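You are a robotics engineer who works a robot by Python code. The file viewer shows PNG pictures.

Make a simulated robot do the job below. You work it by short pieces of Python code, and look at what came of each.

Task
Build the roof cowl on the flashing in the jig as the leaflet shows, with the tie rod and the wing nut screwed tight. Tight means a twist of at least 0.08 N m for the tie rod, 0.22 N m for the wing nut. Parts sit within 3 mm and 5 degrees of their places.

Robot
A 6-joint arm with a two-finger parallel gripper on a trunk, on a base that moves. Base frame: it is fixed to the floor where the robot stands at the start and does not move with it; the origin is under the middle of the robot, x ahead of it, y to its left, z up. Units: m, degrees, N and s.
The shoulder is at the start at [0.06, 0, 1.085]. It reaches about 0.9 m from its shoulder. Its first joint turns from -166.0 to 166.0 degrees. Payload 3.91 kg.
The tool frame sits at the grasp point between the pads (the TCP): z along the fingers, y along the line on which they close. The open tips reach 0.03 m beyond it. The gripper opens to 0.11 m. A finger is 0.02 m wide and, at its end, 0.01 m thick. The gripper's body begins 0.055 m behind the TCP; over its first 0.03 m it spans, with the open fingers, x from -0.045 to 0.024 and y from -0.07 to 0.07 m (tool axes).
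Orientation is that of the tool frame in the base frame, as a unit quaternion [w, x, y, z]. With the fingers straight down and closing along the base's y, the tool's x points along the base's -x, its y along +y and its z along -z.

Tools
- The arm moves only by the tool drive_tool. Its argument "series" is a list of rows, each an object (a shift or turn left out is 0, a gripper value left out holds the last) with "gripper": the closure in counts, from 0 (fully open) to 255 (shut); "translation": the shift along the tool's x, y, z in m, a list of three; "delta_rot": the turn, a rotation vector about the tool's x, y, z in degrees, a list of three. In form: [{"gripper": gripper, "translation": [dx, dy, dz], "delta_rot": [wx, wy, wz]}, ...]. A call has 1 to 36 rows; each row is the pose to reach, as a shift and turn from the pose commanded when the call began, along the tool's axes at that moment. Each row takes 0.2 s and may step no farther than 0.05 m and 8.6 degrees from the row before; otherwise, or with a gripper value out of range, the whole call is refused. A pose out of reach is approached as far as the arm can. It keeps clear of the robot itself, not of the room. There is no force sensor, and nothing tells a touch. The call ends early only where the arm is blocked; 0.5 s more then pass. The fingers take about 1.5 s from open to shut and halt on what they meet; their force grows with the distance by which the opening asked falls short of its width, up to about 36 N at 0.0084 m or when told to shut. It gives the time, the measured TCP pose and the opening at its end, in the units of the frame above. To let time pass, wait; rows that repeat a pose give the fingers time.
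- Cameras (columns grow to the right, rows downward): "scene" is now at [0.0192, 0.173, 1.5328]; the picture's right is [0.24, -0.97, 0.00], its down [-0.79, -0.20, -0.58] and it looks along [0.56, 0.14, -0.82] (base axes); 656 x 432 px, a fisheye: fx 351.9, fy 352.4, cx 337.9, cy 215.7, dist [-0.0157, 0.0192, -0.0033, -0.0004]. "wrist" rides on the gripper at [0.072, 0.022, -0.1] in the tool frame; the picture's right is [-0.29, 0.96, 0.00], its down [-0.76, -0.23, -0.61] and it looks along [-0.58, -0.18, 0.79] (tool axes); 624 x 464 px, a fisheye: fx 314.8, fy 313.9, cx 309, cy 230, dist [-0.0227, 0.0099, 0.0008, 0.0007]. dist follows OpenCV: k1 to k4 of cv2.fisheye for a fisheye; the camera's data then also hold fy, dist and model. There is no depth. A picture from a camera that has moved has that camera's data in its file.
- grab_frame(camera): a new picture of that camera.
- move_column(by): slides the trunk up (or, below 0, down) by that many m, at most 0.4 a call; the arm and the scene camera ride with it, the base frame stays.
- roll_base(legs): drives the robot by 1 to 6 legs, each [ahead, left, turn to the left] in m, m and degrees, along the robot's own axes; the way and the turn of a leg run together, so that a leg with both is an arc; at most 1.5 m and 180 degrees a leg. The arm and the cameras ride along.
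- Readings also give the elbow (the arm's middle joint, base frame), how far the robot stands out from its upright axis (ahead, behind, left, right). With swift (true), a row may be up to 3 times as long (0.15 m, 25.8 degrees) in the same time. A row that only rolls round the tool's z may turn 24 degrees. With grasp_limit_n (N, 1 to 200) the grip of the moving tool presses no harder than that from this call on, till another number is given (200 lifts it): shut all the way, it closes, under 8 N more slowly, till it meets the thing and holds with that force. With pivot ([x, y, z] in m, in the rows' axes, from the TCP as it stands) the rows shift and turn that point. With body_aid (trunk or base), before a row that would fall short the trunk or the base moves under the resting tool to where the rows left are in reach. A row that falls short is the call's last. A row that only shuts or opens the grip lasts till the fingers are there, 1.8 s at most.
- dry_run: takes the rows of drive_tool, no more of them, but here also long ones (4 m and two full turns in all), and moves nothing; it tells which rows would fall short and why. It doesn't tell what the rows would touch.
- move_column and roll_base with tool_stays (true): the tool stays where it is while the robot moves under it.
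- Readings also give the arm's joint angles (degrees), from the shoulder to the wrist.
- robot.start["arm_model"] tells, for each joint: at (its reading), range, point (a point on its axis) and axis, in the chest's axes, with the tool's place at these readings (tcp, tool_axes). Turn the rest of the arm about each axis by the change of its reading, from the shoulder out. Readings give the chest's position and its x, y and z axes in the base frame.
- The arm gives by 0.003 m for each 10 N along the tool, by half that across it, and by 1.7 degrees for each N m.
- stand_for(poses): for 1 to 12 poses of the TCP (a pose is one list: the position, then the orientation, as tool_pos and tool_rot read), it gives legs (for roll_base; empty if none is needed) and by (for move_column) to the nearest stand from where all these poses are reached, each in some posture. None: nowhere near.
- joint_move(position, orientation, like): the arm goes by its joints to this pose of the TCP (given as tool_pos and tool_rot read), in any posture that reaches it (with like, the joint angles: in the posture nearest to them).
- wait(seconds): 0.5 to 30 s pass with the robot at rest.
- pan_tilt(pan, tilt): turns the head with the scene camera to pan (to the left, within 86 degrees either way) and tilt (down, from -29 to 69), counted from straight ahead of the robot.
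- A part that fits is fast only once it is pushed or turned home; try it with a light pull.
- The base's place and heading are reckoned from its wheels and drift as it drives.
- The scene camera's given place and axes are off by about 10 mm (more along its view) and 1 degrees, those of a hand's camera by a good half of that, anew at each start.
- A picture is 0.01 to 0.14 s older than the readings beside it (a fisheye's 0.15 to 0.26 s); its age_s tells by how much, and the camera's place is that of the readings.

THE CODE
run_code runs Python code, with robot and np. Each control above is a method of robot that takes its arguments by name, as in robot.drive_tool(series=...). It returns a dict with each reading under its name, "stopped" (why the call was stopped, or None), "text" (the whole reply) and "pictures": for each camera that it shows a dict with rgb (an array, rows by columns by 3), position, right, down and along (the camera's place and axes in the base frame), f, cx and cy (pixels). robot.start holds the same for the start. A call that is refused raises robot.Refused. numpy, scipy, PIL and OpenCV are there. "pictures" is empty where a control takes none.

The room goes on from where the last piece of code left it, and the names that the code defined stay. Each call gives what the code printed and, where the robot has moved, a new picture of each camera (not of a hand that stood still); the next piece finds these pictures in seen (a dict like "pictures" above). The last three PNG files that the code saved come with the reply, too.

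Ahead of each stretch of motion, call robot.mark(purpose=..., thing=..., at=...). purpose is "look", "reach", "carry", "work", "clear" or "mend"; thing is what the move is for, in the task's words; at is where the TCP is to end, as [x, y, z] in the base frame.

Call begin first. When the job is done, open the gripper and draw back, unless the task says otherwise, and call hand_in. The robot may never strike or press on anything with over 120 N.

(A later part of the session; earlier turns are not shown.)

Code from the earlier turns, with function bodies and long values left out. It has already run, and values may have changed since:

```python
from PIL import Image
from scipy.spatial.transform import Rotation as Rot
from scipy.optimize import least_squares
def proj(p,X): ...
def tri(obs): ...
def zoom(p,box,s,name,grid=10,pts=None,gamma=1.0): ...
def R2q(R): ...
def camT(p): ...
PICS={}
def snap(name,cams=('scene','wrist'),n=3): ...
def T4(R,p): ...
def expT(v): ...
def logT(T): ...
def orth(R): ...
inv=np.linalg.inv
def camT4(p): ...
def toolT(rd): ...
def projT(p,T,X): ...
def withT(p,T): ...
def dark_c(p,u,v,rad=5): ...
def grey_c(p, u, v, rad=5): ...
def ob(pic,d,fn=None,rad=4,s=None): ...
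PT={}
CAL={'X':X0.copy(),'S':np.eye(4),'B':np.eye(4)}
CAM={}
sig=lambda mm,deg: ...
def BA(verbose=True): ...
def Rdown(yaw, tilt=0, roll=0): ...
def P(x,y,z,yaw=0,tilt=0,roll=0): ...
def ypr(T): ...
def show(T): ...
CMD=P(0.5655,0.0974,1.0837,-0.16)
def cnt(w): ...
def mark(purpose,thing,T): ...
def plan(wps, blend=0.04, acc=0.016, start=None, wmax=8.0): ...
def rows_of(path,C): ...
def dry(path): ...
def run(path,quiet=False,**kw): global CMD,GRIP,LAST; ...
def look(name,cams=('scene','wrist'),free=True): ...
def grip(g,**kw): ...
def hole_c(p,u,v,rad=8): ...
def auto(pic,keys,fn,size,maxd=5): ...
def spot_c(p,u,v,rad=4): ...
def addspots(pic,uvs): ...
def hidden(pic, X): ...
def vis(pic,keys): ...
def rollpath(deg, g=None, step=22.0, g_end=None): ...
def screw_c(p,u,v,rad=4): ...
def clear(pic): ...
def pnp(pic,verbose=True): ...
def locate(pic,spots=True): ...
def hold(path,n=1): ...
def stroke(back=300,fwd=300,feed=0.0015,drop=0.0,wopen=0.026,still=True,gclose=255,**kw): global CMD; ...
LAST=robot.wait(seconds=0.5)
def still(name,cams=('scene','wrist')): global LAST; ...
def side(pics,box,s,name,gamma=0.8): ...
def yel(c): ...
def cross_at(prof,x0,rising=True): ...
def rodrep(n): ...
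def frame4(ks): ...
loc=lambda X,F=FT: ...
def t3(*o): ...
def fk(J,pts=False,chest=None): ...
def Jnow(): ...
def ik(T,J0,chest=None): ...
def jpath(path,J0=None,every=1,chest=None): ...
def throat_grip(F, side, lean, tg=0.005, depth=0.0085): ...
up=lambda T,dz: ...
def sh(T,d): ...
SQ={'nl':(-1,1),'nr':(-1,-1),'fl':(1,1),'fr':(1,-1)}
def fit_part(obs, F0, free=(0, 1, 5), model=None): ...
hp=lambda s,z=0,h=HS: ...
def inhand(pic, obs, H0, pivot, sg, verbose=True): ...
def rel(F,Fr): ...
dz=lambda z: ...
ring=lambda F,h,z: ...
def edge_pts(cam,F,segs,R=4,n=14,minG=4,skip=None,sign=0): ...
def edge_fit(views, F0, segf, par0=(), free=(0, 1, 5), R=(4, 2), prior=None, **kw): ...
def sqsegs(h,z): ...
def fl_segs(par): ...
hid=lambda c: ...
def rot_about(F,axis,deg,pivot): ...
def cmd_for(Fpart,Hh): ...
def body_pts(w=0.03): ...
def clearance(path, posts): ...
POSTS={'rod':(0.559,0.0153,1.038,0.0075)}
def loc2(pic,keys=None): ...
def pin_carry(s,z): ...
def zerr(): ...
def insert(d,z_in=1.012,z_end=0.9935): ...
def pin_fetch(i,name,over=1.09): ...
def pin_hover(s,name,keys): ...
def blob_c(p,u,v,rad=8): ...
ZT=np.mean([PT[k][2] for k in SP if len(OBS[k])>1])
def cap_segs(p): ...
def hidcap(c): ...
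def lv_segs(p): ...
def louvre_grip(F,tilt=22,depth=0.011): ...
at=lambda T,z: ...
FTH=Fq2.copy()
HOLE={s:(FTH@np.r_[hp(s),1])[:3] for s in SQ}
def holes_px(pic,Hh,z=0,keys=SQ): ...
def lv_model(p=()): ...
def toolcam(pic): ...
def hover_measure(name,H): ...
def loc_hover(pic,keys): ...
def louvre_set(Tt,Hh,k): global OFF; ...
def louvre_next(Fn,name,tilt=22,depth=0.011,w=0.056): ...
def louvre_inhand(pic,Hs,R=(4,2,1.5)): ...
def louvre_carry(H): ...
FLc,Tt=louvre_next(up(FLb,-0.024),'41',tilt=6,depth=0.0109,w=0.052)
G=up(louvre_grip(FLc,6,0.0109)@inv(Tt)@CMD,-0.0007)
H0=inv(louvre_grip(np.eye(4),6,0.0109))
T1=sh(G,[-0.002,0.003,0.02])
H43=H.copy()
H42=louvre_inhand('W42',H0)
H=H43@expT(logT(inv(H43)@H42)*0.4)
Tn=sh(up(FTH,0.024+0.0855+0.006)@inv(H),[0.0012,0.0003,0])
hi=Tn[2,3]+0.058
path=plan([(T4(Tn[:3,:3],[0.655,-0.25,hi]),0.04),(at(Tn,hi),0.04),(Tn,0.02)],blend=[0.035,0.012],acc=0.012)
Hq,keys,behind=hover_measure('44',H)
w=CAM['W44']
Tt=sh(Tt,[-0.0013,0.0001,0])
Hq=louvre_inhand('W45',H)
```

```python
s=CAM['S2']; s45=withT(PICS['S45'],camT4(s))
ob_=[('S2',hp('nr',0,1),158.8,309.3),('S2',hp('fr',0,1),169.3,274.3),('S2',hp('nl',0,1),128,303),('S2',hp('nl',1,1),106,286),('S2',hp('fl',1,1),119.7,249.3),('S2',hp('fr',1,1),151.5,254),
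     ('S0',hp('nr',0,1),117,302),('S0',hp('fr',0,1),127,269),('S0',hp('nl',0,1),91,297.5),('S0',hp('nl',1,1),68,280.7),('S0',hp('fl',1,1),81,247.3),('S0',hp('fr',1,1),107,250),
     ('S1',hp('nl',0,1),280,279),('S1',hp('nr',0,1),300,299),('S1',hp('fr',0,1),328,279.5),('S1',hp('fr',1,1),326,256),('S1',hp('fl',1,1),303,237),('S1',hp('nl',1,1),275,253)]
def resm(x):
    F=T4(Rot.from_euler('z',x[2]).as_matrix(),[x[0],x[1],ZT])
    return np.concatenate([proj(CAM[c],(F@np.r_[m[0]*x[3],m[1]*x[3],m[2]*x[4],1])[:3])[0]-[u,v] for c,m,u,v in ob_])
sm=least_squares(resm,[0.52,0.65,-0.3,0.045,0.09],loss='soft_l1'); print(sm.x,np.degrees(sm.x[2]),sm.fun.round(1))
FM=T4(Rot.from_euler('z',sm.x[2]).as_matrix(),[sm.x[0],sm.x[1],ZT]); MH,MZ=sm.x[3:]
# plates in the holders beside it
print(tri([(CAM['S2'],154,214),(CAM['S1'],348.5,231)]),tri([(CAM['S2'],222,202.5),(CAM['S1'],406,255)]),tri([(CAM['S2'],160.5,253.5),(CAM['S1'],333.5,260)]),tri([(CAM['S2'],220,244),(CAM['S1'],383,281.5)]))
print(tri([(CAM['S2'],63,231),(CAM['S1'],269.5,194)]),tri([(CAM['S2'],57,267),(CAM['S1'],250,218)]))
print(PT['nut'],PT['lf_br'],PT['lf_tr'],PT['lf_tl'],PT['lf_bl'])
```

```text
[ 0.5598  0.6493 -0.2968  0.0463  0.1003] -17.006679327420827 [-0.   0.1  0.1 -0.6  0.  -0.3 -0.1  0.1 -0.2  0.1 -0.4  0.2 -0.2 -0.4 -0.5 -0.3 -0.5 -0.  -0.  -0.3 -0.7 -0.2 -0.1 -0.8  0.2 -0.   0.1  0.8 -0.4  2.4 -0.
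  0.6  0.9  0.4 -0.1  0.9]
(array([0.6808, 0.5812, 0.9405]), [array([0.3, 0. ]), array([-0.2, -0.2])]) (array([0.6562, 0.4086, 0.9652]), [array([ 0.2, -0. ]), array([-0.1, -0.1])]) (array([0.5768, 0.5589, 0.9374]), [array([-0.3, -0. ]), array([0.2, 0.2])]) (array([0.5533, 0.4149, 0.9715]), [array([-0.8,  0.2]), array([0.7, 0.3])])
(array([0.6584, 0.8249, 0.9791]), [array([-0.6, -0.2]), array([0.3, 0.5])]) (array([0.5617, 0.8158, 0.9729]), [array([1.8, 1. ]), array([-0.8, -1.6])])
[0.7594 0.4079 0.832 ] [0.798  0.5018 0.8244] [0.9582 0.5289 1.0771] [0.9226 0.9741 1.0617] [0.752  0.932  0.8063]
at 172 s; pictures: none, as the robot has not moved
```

```python
back=at(CMD,1.10); mark('clear','louvre',back)
run([(CMD.copy(),cnt(0.052))],quiet=True)
PRE=P(0.560,0.649,0.985,73)
path=plan([(back,0.03),(P(0.60,0.36,1.10,40),0.048,0),(P(0.562,0.635,1.06,71),0.048,0),(PRE,0.03,0)],blend=[0.025,0.12,0.04])
print(len(path),clearance(path,POSTS),dry(path)); print(np.array([T[:3,3] for T,g in path]).round(3).tolist())
```

```text
24 {'rod': 0.021, 'nr': 0.049, 'nl': 0.089, 'fr': 0.044, 'fl': 0.075} every row is in reach
[[0.557, -0.057, 0.998], [0.557, -0.057, 1.02], [0.557, -0.057, 1.049], [0.557, -0.057, 1.078], [0.558, -0.047, 1.097], [0.562, -0.01, 1.1], [0.566, 0.036, 1.1], [0.571, 0.082, 1.1], [0.576, 0.127, 1.1], [0.581, 0.173, 1.1], [0.585, 0.219, 1.1], [0.59, 0.265, 1.1], [0.592, 0.311, 1.099], [0.593, 0.356, 1.096], [0.591, 0.402, 1.092], [0.587, 0.447, 1.087], [0.582, 0.492, 1.081], [0.576, 0.537, 1.074], [0.569, 0.582, 1.068], [0.564, 0.619, 1.058], [0.562, 0.636, 1.04], [0.561, 0.644, 1.014], [0.56, 0.648, 0.992], [0.56, 0.649, 0.985]]
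at 172 s; pictures: scene, wrist
```

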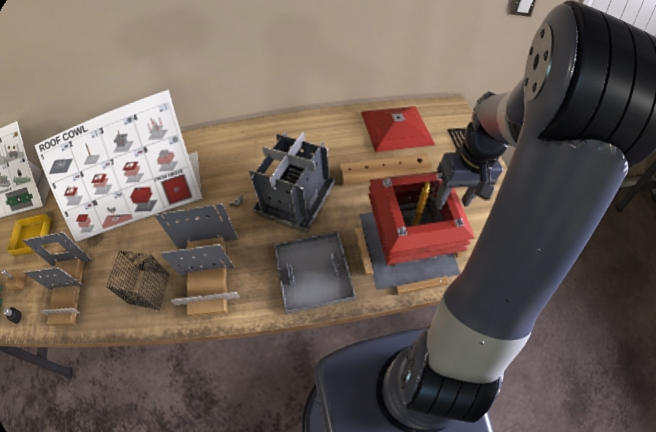

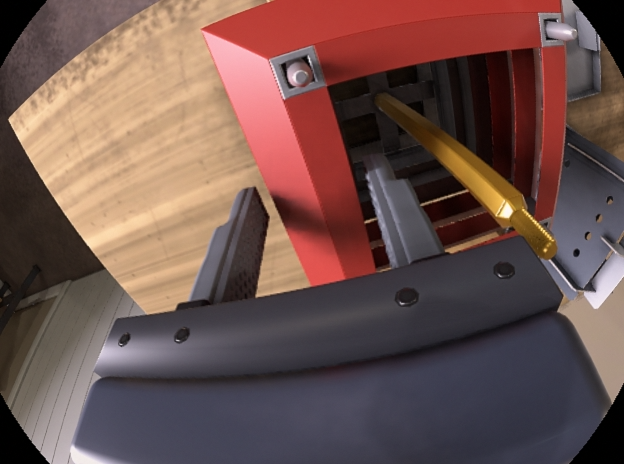

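```python
mark('reach','bird mesh',P(0.56,0.649,0.939))
run(path,grasp_limit_n=10); still('46'); w=CAM['W46']
zoom(w,(160,20,480,300),4,'a.png',pts=proj(w,ring(FM,MH,MZ)+ring(FM,MH,0)),grid=20)
```

```text
t 178.2 rows 24 cmd [0.56  0.649 0.985] ypr [73. -0.  0.] err mm [-2.  -0.2 -2.2] deg [-0.03  0.36 -0.29] w 0.1084 J [-58.8, 63.1, 0.0, 36.5, 0.3, 80.4, -14.1] trunk 0.065 
cam-read err mm [-0.8 -1.  -0.5] [ 0.    0.24 -0.15]
at 179 s; pictures: scene, wrist, a.png
```

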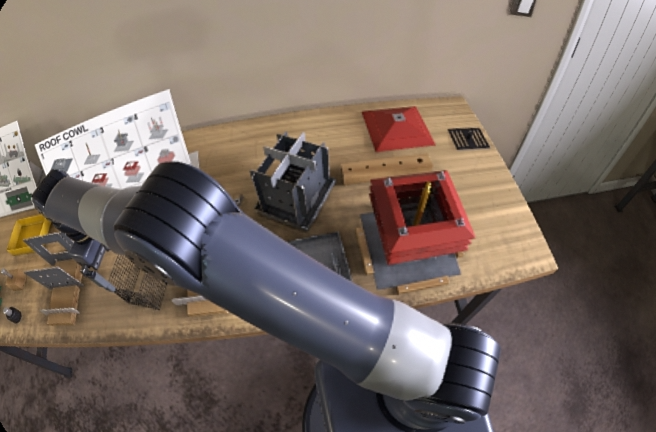

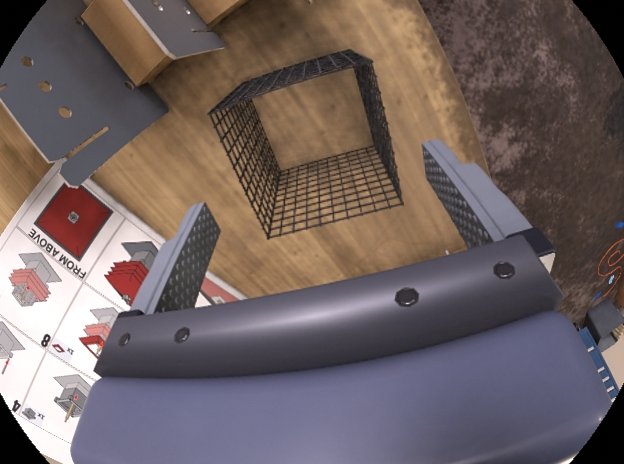

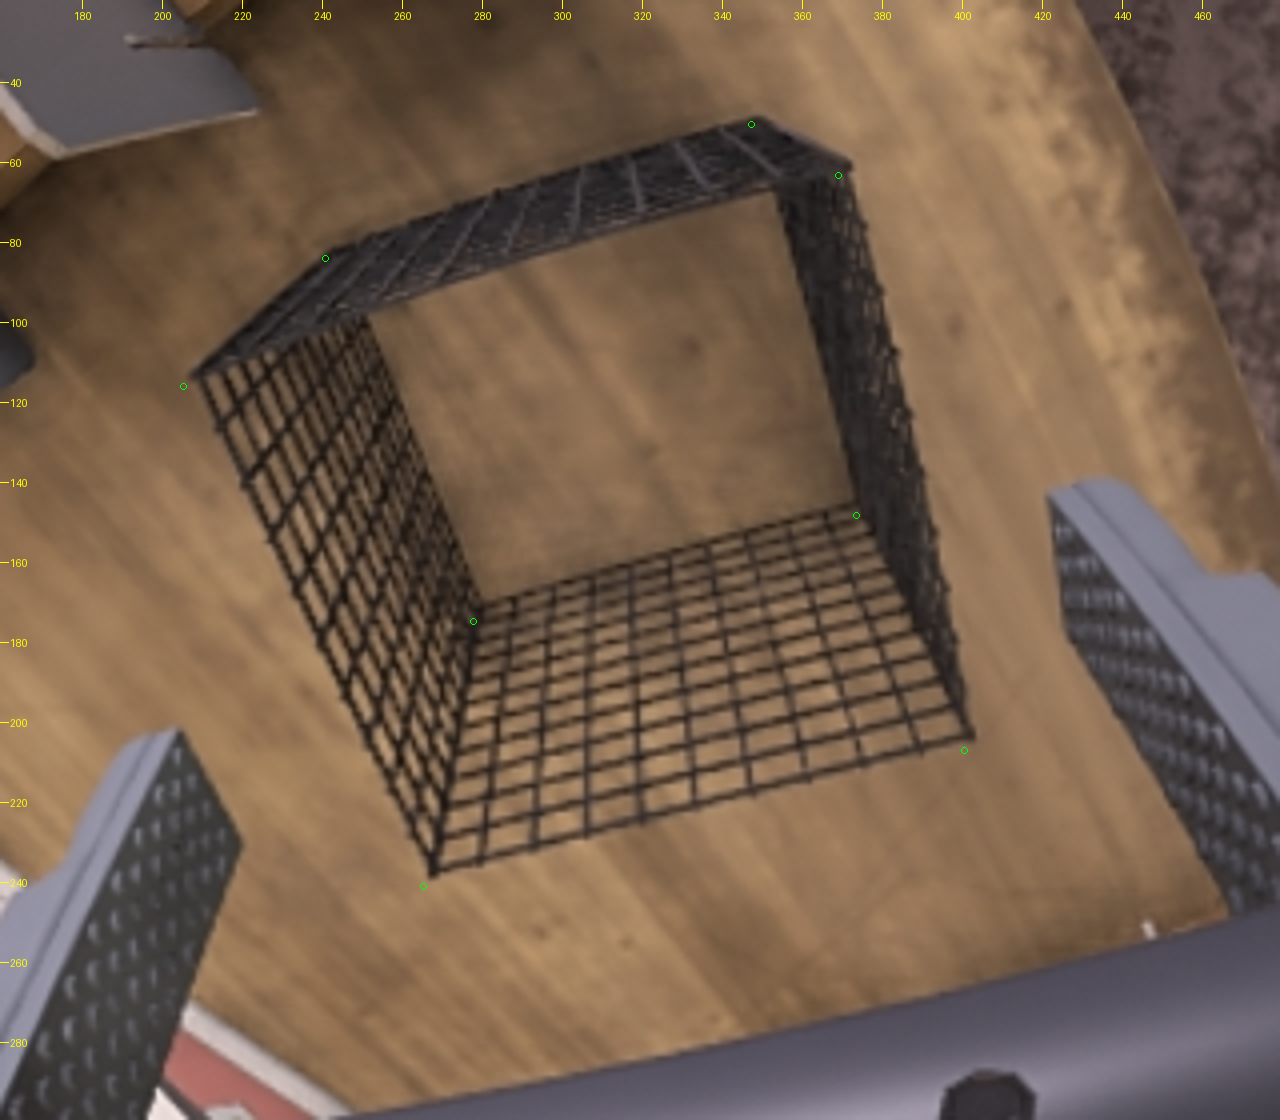

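```python
Tt=pnp('W46'); w=CAM['W46']
pp=proj(w,ring(FM,MH,MZ)+ring(FM,MH,0)); print(pp.round(0))
meas=[(207.5,113),(372,60.5),(267.5,238.3),(403,203.7),(241.5,82),(349,48.5),(279,171.5),(375,145.3)]
ob_=[]
for m,p in zip([hp(s,1,1) for s in SQ]+[hp(s,0,1) for s in SQ],pp):
    q=min(meas,key=lambda a:np.hypot(a[0]-p[0],a[1]-p[1])); ob_.append(('W46',m,*q))
sm=least_squares(resm,sm.x,loss='soft_l1'); print(sm.x,np.degrees(sm.x[2]),sm.fun.round(1))
FM=T4(Rot.from_euler('z',sm.x[2]).as_matrix(),[sm.x[0],sm.x[1],ZT]); MH,MZ=sm.x[3:]
Image.fromarray(PICS['W46']['rgb']).crop((0,150,250,440)).rotate(180).resize((1250,1450),Image.LANCZOS).save('a.png')
```

```text
true [0.5587 0.6484 0.9835] ypr [72.77 -0.11  0.31] true-cmd mm [-1.3 -0.6 -1.5]
[[401. 207.]
 [370.  63.]
 [266. 241.]
 [206. 116.]
 [374. 148.]
 [348.  51.]
 [278. 174.]
 [242.  84.]]
[ 0.5577  0.6479 -0.2942  0.046   0.1012] -16.856923632161386 [-0.1  0.4 -0.5 -0.5 -0.1  0.1  0.1 -0.3 -0.1  0.4 -0.3 -0.   0.6  0.5  1.5 -0.3]
at 179 s; pictures: a.png
```

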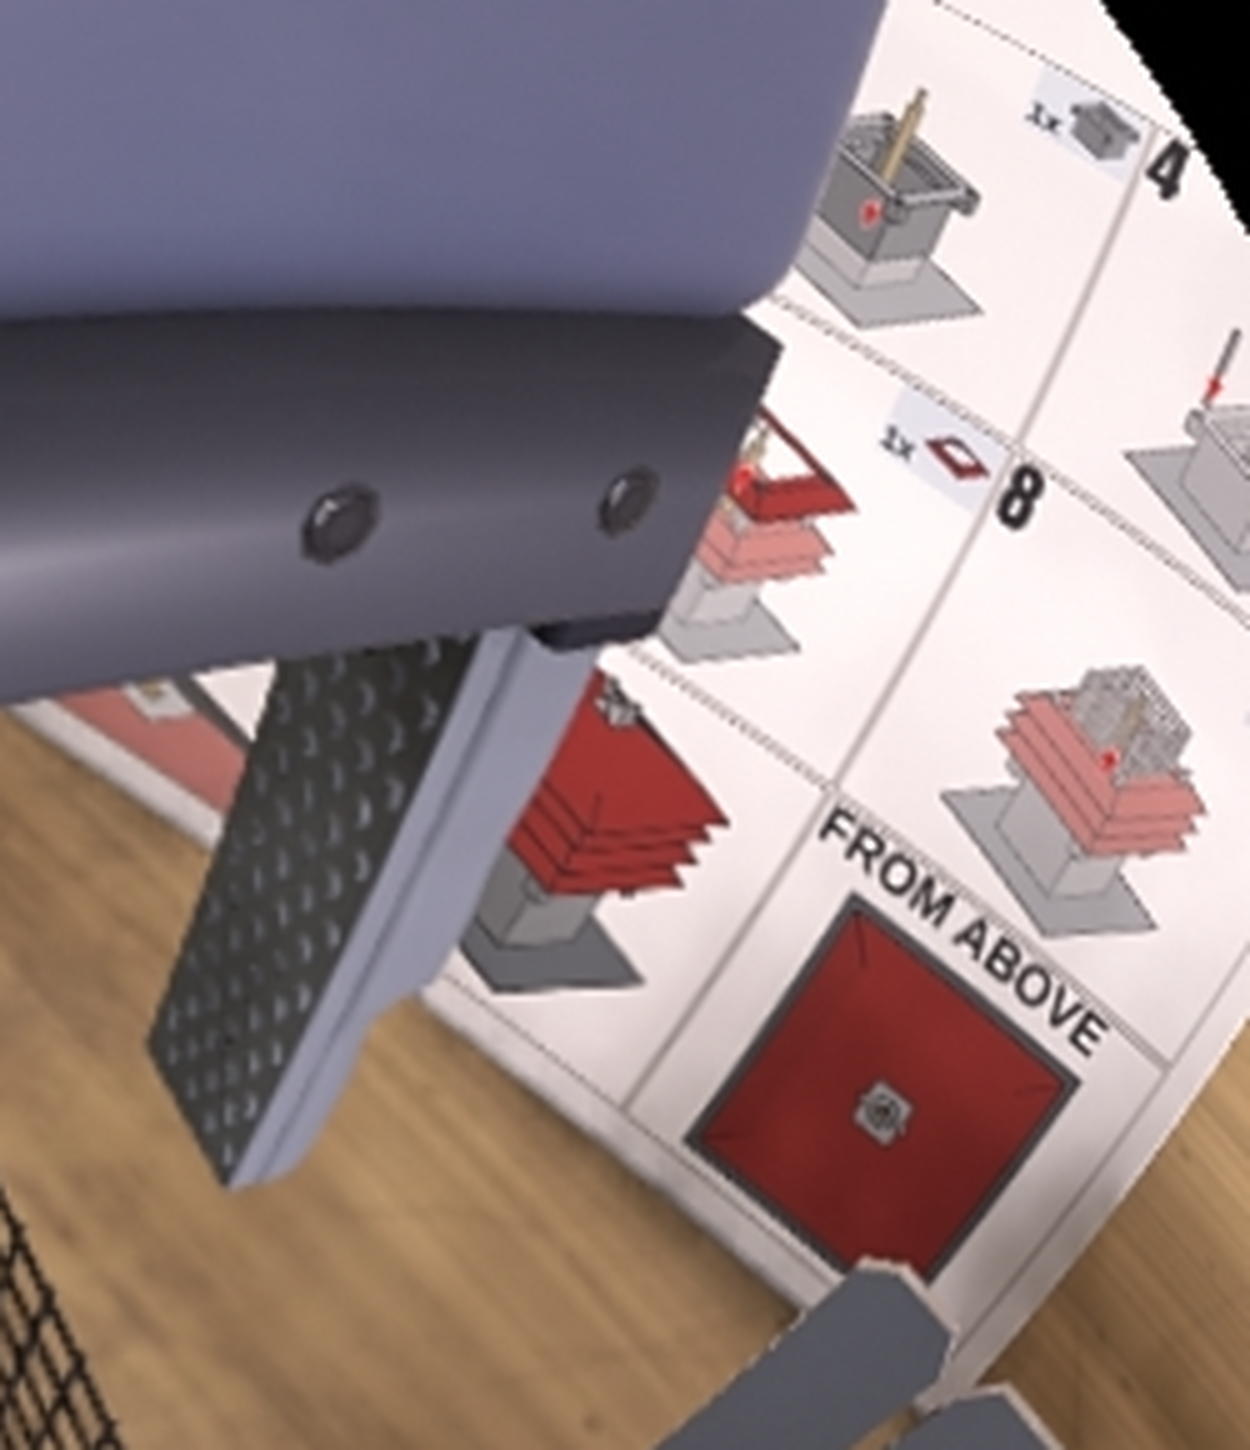

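```python
Gt=FM@T4(Rdown(90),[0,0,MZ+0.020]); G=Gt@inv(Tt)@CMD; print(show(G))
run(plan([(G,0.018)])+[(G,255)],grasp_limit_n=10); look('47',('wrist',))
HM=inv(Gt)@FM
def mesh_segs(p): return sqsegs(p[0],MZ)
c=toolcam('W47')
zoom(PICS['W47'],(140,20,480,300),4,'a.png',pts=proj(c,ring(HM,MH,MZ)+ring(HM,MH,0)),grid=20)
```

```text
[0.559  0.6485 0.9416] ypr [73.37  0.11 -0.31]
t 181.4 rows 5 cmd [0.559  0.6485 0.9416] ypr [73.37  0.11 -0.31] err mm [-0.1 -0.7 -1. ] deg [-0.12  0.29 -0.18] w 0.0927 J [-58.8, 65.7, 0.0, 39.2, -0.1, 75.1, -14.5] trunk 0.065 
cam-read err mm [ 2.   0.  -0.3] [ 0.02  0.05 -0.  ]
at 181 s; pictures: scene, wrist, a.png
```

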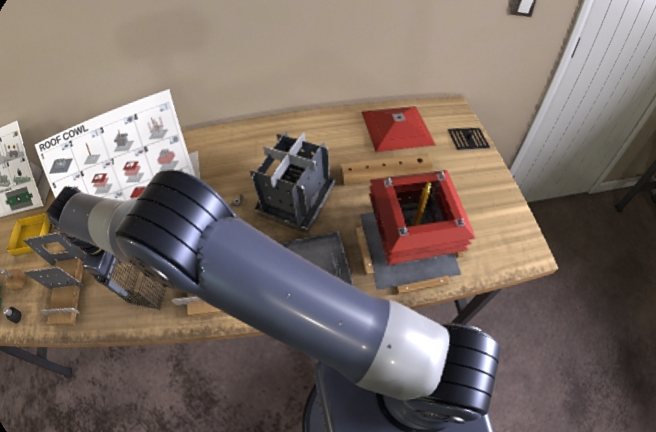

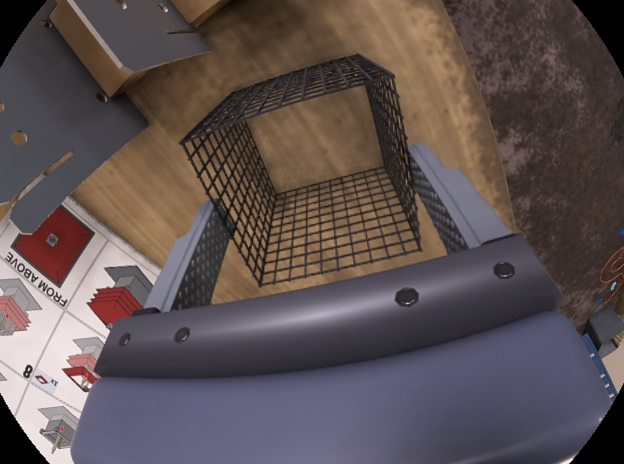

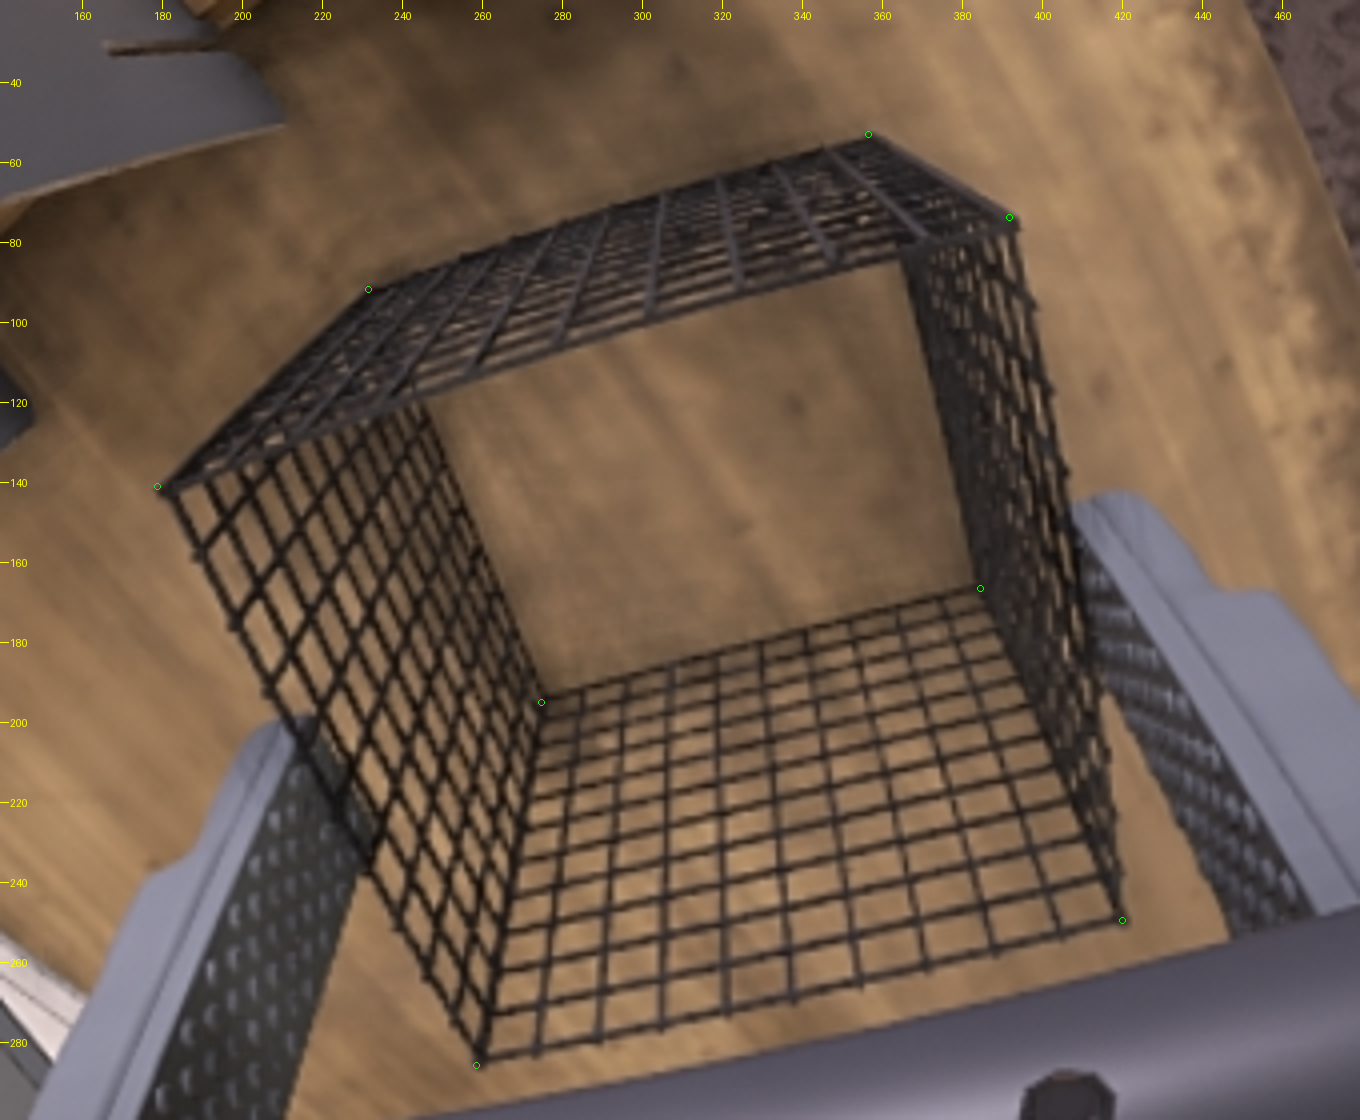

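```python
import inspect
look('48')
from PIL import Image
Image.fromarray(PICS['S48']['rgb']).resize((1312,864),Image.LANCZOS).save('s48.png')
Image.fromarray(PICS['W48']['rgb']).resize((1248,928),Image.LANCZOS).save('w48.png')
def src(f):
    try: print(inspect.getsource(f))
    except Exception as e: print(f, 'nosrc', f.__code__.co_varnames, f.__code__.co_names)
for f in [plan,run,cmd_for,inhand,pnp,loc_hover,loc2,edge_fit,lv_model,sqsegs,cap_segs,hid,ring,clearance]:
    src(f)
```

```text
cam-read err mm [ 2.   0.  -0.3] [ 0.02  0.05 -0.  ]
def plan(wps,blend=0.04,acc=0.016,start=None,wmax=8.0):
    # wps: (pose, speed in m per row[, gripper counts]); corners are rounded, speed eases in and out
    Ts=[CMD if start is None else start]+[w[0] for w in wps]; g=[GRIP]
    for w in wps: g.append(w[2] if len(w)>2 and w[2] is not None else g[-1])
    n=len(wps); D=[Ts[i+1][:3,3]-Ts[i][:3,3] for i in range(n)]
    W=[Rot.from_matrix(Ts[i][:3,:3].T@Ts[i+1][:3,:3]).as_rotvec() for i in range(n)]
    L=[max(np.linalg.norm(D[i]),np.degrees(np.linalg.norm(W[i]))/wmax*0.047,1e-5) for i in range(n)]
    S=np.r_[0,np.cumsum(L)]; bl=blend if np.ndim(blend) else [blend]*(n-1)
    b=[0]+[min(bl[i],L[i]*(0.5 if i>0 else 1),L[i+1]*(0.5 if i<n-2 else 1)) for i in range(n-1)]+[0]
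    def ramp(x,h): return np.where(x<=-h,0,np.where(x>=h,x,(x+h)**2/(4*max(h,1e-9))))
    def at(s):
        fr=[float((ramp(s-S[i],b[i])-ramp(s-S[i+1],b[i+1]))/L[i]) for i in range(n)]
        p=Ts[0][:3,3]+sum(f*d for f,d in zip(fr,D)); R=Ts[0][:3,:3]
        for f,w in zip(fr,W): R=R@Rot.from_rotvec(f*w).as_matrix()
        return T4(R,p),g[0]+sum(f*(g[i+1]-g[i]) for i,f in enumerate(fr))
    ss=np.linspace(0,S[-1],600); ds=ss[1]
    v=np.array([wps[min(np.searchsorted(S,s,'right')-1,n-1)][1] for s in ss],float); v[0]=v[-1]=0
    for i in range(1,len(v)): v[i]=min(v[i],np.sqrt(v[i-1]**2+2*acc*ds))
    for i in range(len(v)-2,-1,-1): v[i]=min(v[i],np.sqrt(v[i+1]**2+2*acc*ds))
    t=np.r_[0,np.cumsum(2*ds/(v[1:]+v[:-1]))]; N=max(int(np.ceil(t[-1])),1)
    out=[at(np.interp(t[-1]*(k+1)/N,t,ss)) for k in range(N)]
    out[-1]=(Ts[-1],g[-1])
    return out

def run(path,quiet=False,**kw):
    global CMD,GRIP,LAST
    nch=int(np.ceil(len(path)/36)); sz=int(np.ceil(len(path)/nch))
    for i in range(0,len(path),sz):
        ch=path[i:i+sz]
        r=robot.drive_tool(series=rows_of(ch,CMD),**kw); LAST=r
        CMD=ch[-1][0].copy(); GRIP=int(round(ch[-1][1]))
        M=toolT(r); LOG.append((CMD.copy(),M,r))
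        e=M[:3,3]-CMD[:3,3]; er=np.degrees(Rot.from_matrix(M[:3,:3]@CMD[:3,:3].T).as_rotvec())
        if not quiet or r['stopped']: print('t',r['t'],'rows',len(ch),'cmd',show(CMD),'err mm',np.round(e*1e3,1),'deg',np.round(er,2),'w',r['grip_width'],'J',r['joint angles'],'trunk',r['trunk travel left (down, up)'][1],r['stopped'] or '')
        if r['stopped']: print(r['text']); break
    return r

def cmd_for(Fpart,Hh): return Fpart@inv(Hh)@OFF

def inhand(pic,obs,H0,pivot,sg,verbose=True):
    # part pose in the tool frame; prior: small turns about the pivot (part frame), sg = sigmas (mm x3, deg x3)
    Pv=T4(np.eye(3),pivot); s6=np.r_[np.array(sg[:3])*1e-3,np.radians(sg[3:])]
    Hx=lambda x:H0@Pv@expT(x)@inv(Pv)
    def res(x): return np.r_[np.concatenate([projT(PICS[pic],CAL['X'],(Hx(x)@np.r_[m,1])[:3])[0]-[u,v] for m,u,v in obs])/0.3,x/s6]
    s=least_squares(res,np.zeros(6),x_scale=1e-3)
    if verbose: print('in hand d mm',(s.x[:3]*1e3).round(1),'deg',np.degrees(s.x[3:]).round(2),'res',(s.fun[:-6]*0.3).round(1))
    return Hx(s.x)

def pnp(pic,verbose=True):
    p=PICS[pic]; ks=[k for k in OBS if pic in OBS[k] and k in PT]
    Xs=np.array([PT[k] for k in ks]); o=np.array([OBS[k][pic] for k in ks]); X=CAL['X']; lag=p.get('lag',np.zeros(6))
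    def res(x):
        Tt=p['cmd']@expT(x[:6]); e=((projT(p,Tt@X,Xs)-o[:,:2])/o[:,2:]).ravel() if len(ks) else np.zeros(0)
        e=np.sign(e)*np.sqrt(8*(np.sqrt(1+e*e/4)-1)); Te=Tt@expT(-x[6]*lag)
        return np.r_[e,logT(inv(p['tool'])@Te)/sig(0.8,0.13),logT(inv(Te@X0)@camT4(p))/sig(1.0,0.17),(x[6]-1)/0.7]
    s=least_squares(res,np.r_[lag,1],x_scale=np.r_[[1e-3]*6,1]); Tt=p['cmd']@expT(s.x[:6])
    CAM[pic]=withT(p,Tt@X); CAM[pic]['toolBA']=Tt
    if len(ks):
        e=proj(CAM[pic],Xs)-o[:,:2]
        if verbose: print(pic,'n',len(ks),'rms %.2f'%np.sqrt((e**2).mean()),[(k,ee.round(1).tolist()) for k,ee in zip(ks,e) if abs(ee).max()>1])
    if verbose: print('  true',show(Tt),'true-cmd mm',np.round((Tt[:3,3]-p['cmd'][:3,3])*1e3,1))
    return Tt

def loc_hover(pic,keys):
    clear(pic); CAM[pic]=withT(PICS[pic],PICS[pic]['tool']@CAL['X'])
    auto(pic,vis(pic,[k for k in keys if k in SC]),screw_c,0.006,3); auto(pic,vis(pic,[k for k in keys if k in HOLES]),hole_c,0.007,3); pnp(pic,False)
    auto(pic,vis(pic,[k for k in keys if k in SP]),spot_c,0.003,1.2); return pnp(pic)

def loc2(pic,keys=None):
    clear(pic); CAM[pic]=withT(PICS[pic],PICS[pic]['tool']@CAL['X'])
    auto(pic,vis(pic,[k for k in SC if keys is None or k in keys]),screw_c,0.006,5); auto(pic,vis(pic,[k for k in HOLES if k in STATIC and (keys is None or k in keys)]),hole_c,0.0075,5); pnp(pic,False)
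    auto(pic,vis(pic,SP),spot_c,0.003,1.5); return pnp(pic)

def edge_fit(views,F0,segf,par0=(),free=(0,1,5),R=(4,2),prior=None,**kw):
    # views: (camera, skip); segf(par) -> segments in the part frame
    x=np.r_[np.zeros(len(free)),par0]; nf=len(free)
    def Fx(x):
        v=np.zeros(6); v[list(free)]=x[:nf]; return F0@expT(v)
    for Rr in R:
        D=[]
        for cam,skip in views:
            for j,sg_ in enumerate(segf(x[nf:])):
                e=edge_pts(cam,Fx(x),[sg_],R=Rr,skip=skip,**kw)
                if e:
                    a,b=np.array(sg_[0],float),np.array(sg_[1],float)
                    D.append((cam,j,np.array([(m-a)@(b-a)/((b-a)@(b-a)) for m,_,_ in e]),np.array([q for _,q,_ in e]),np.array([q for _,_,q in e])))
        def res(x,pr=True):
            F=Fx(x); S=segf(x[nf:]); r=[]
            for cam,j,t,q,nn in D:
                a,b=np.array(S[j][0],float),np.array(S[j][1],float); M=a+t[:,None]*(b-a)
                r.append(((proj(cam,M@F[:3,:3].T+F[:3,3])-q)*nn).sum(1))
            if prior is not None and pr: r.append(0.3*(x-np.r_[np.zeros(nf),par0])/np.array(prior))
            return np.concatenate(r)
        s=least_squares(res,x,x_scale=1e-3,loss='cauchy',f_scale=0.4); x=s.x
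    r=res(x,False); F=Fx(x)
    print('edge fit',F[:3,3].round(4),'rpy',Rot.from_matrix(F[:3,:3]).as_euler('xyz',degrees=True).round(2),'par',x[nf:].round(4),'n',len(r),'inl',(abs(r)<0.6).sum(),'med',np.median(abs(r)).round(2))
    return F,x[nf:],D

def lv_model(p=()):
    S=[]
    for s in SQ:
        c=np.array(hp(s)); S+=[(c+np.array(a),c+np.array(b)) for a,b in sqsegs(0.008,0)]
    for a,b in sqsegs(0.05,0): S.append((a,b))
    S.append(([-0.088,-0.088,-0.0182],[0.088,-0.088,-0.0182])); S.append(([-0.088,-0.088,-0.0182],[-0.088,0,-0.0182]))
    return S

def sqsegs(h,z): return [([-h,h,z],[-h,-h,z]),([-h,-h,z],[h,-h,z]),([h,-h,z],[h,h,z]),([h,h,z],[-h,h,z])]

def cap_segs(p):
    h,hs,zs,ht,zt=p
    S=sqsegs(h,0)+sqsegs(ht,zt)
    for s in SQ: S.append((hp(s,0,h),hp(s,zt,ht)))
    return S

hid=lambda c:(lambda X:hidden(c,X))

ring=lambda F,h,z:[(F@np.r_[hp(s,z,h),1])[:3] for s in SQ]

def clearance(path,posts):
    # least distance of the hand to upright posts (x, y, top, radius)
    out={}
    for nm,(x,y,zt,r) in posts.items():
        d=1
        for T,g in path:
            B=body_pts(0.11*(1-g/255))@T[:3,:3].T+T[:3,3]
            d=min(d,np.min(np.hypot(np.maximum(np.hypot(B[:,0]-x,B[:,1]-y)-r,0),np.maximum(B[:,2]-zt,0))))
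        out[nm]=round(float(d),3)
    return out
at 181 s; pictures: s48.png, w48.png
```

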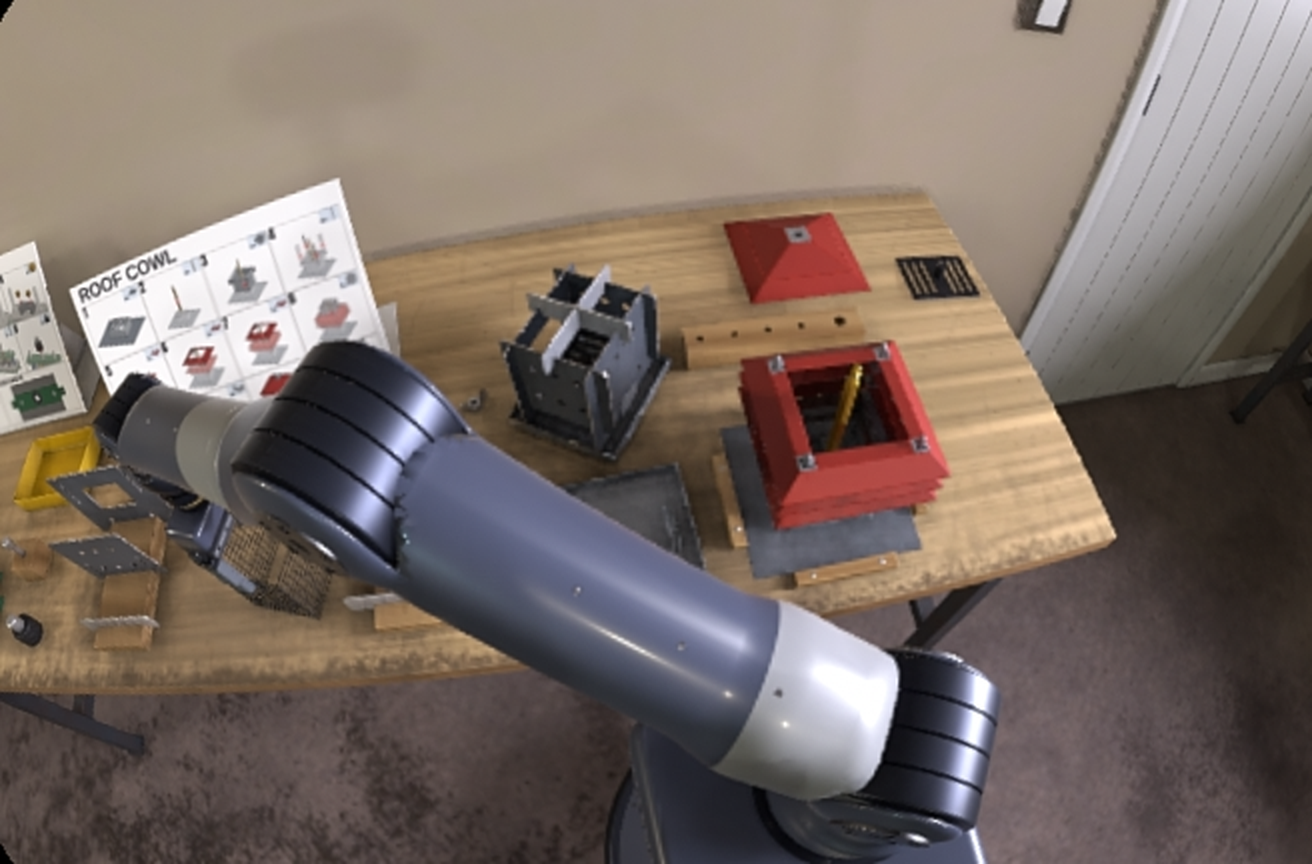

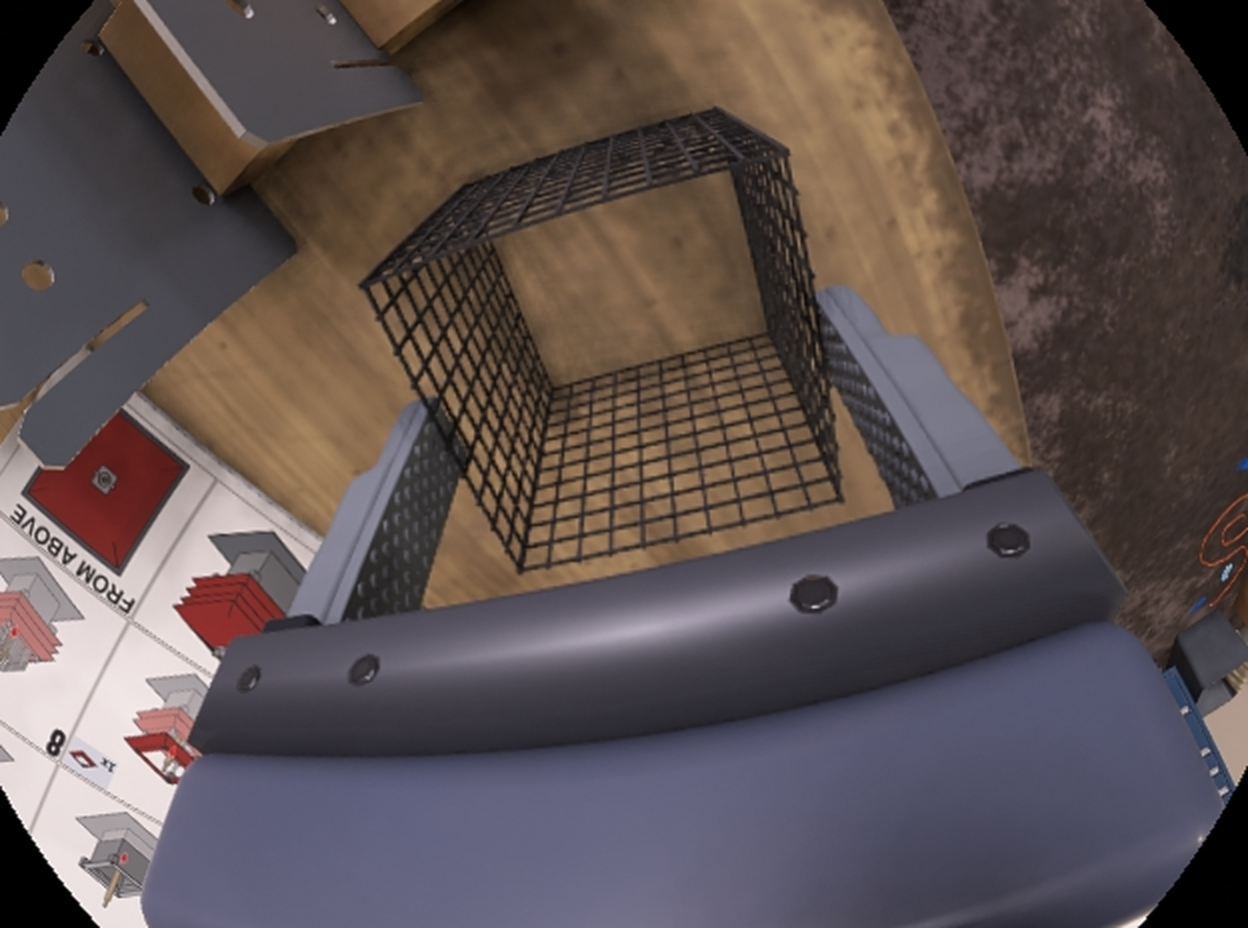

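```python
cx_,cy_=FTH[0,3],FTH[1,3]
Th=P(cx_,cy_,1.123,-2.5)
p1=P(0.559,0.6485,1.19,73.4)
p2=P(cx_,cy_,1.20,-2.5)
path=plan([(p1,0.035),(p2,0.045),(Th,0.02)],blend=[0.07,0.02])
print(len(path)); dry(path)
for T,g in path: 
    F=T@HM; print(F[:3,3].round(3),end=' ')
J=jpath(path); print(np.round(J[::4],0) if not isinstance(J,tuple) else J)
```

```text
28
[0.56  0.648 0.828] [0.56  0.648 0.851] [0.56  0.648 0.884] [0.559 0.648 0.918] [0.559 0.648 0.952] [0.559 0.648 0.987] [0.559 0.647 1.019] [0.559 0.637 1.044] [0.559 0.618 1.061] [0.559 0.582 1.07 ] [0.559 0.538 1.071] [0.559 0.494 1.071] [0.559 0.451 1.072] [0.559 0.407 1.073] [0.559 0.363 1.073] [0.559 0.319 1.074] [0.559 0.275 1.075] [0.559 0.232 1.075] [0.559 0.188 1.076] [0.559 0.144 1.077] [0.559 0.1   1.077] [0.559 0.057 1.078] [0.559 0.025 1.077] [0.559 0.015 1.066] [0.559 0.014 1.048] [0.559 0.014 1.028] [0.559 0.014 1.009] [0.559 0.014 1.002] [[-59.  65.  39.  -0.  76. -15.   0.]
 [-59.  60.  27.  -0.  93. -15.   0.]
 [-57.  55.  18.  -0. 107. -13.   0.]
 [-47.  28.  61.  -0.  91.  -3.   0.]
 [-28.  11.  82.  -0.  87.  -1.   0.]
 [  0.   4.  89.  -0.  87.  -8.   0.]
 [ 15.   7.  91.  -0.  82. -13.   0.]]
at 181 s; pictures: scene, wrist
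```

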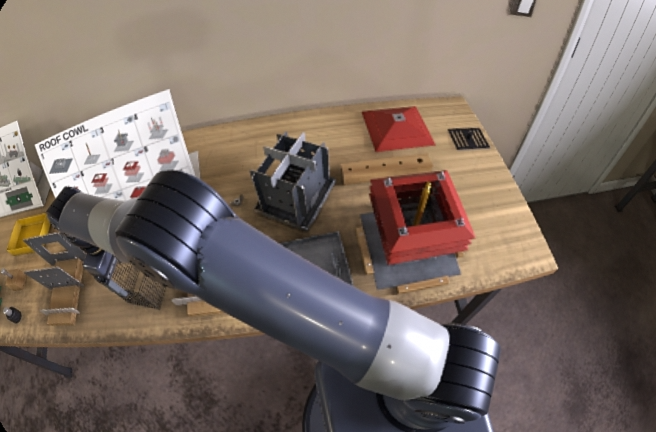

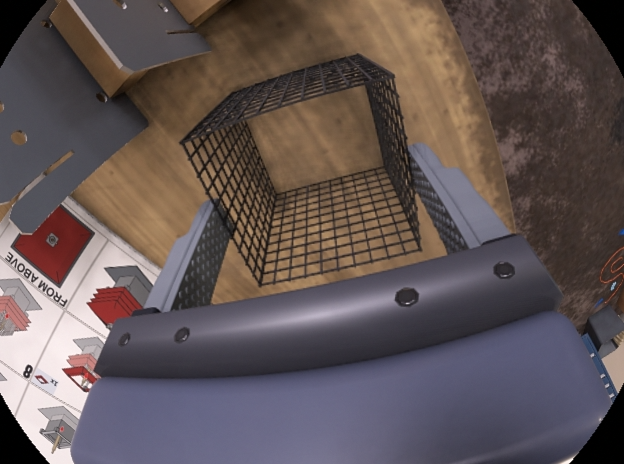

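```python
p1=P(0.559,0.6485,1.155,73.4)
p2=P(cx_,cy_,1.205,-2.5)
path=plan([(p1,0.033),(p2,0.045),(Th,0.02)],blend=[0.05,0.02])
d=dry(path); print(d)
for T,g in path[:12]: 
    F=T@HM; print(F[:3,3].round(3),end=' ')
print()
mark('carry','bird mesh',P(cx_,cy_,1.0177,-2.5))
run(path)
still('49')
Image.fromarray(PICS['W49']['rgb']).resize((1248,928),Image.LANCZOS).save('w.png')
```

```text
every row is in reach
[0.56  0.648 0.828] [0.56  0.648 0.852] [0.559 0.648 0.885] [0.559 0.648 0.918] [0.559 0.648 0.951] [0.559 0.648 0.983] [0.559 0.643 1.011] [0.559 0.626 1.03 ] [0.559 0.588 1.039] [0.559 0.543 1.042] [0.559 0.498 1.046] [0.559 0.454 1.049] 
t 187.8 rows 27 cmd [0.5587 0.0144 1.123 ] ypr [-2.5 -0.   0. ] err mm [0.3 0.1 2. ] deg [-0.25 -0.05  0.15] w 0.0927 J [14.8, 8.8, 0.0, 96.8, -0.2, 74.3, -12.6] trunk 0.065 
cam-read err mm [ 1.3 -0.7  2.1] [-0.44 -0.13  0.4 ]
at 188 s; pictures: scene, wrist, w.png
```

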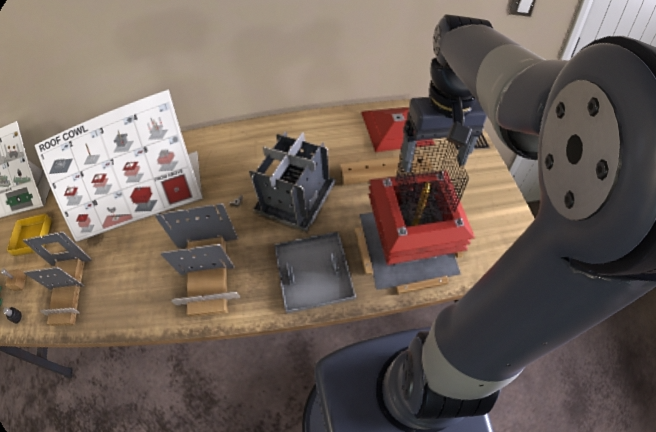

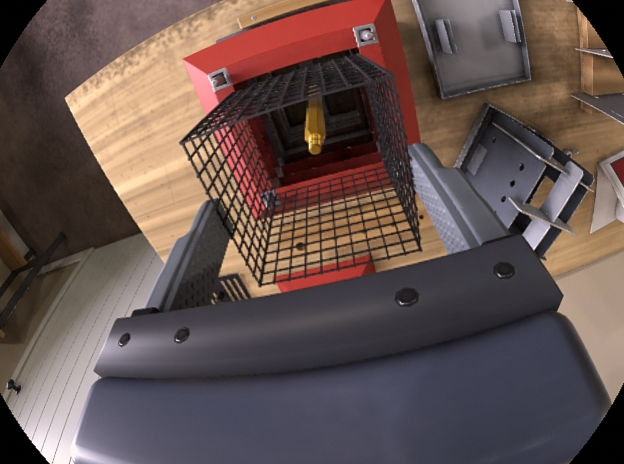

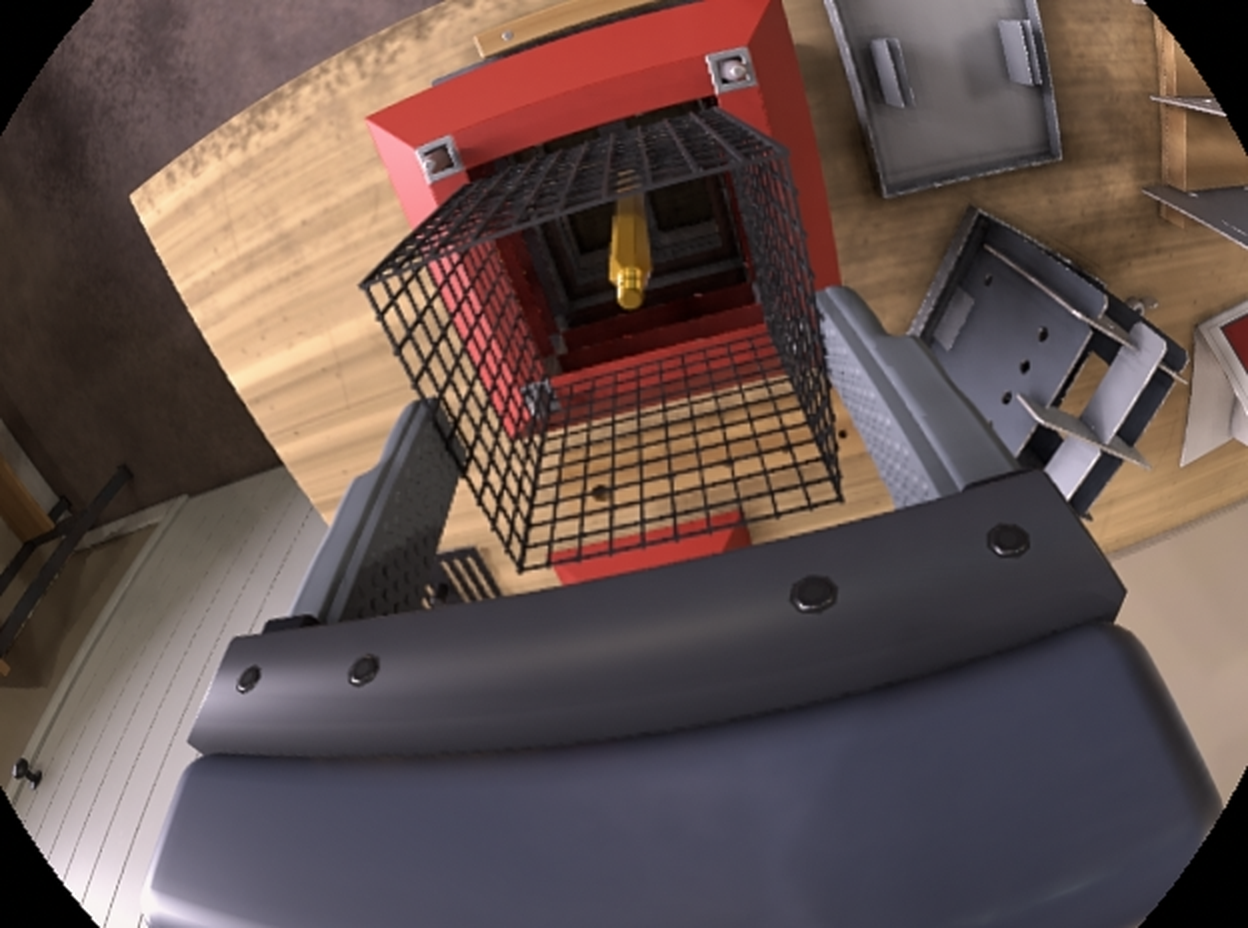

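```python
Tt=PICS['W49']['tool']
CAM['W49']=withT(PICS['W49'],Tt@CAL['X'])
Fm=Tt@HM; FL3=up(FTH,0.072)
print('mesh foot by reading',show(Fm))
pts=ring(Fm,MH,0)+ring(Fm,MH,MZ)+ring(FL3,0.05,0)+ring(FL3,0.058,0)+ring(FL3,0.088,-0.0182)+[np.array([0.5593,0.0156,1.043])]
uv=proj(CAM['W49'],np.array(pts)); print(uv.round(1))
zoom(PICS['W49'],(170,0,440,300),4,'a.png',grid=20,pts=uv,gamma=0.7)
cs=withT(PICS['S49'],camT4(CAM['S2']))
uv=proj(cs,np.array(pts))
zoom(PICS['S49'],(360,120,490,270),7,'b.png',grid=20,pts=uv,gamma=0.7)
```

```text
mesh foot by reading [0.5591 0.0141 1.0037] ypr [ 87.65  -0.25 179.94]
[[384.5 166.7]
 [356.7  53.2]
 [274.9 195.2]
 [231.6  91.9]
 [420.2 249.7]
 [391.8  74. ]
 [258.5 285.8]
 [179.  141.2]
 [357.5  44.6]
 [231.8  82.9]
 [385.4 159.2]
 [274.7 187.6]
 [365.   32.5]
 [219.1  77.6]
 [395.7 165.2]
 [269.6 197.2]
 [387.8  -8.8]
 [181.5  57. ]
 [425.3 177.4]
 [255.1 219.4]
 [314.3 147.8]]
at 188 s; pictures: a.png, b.png
```

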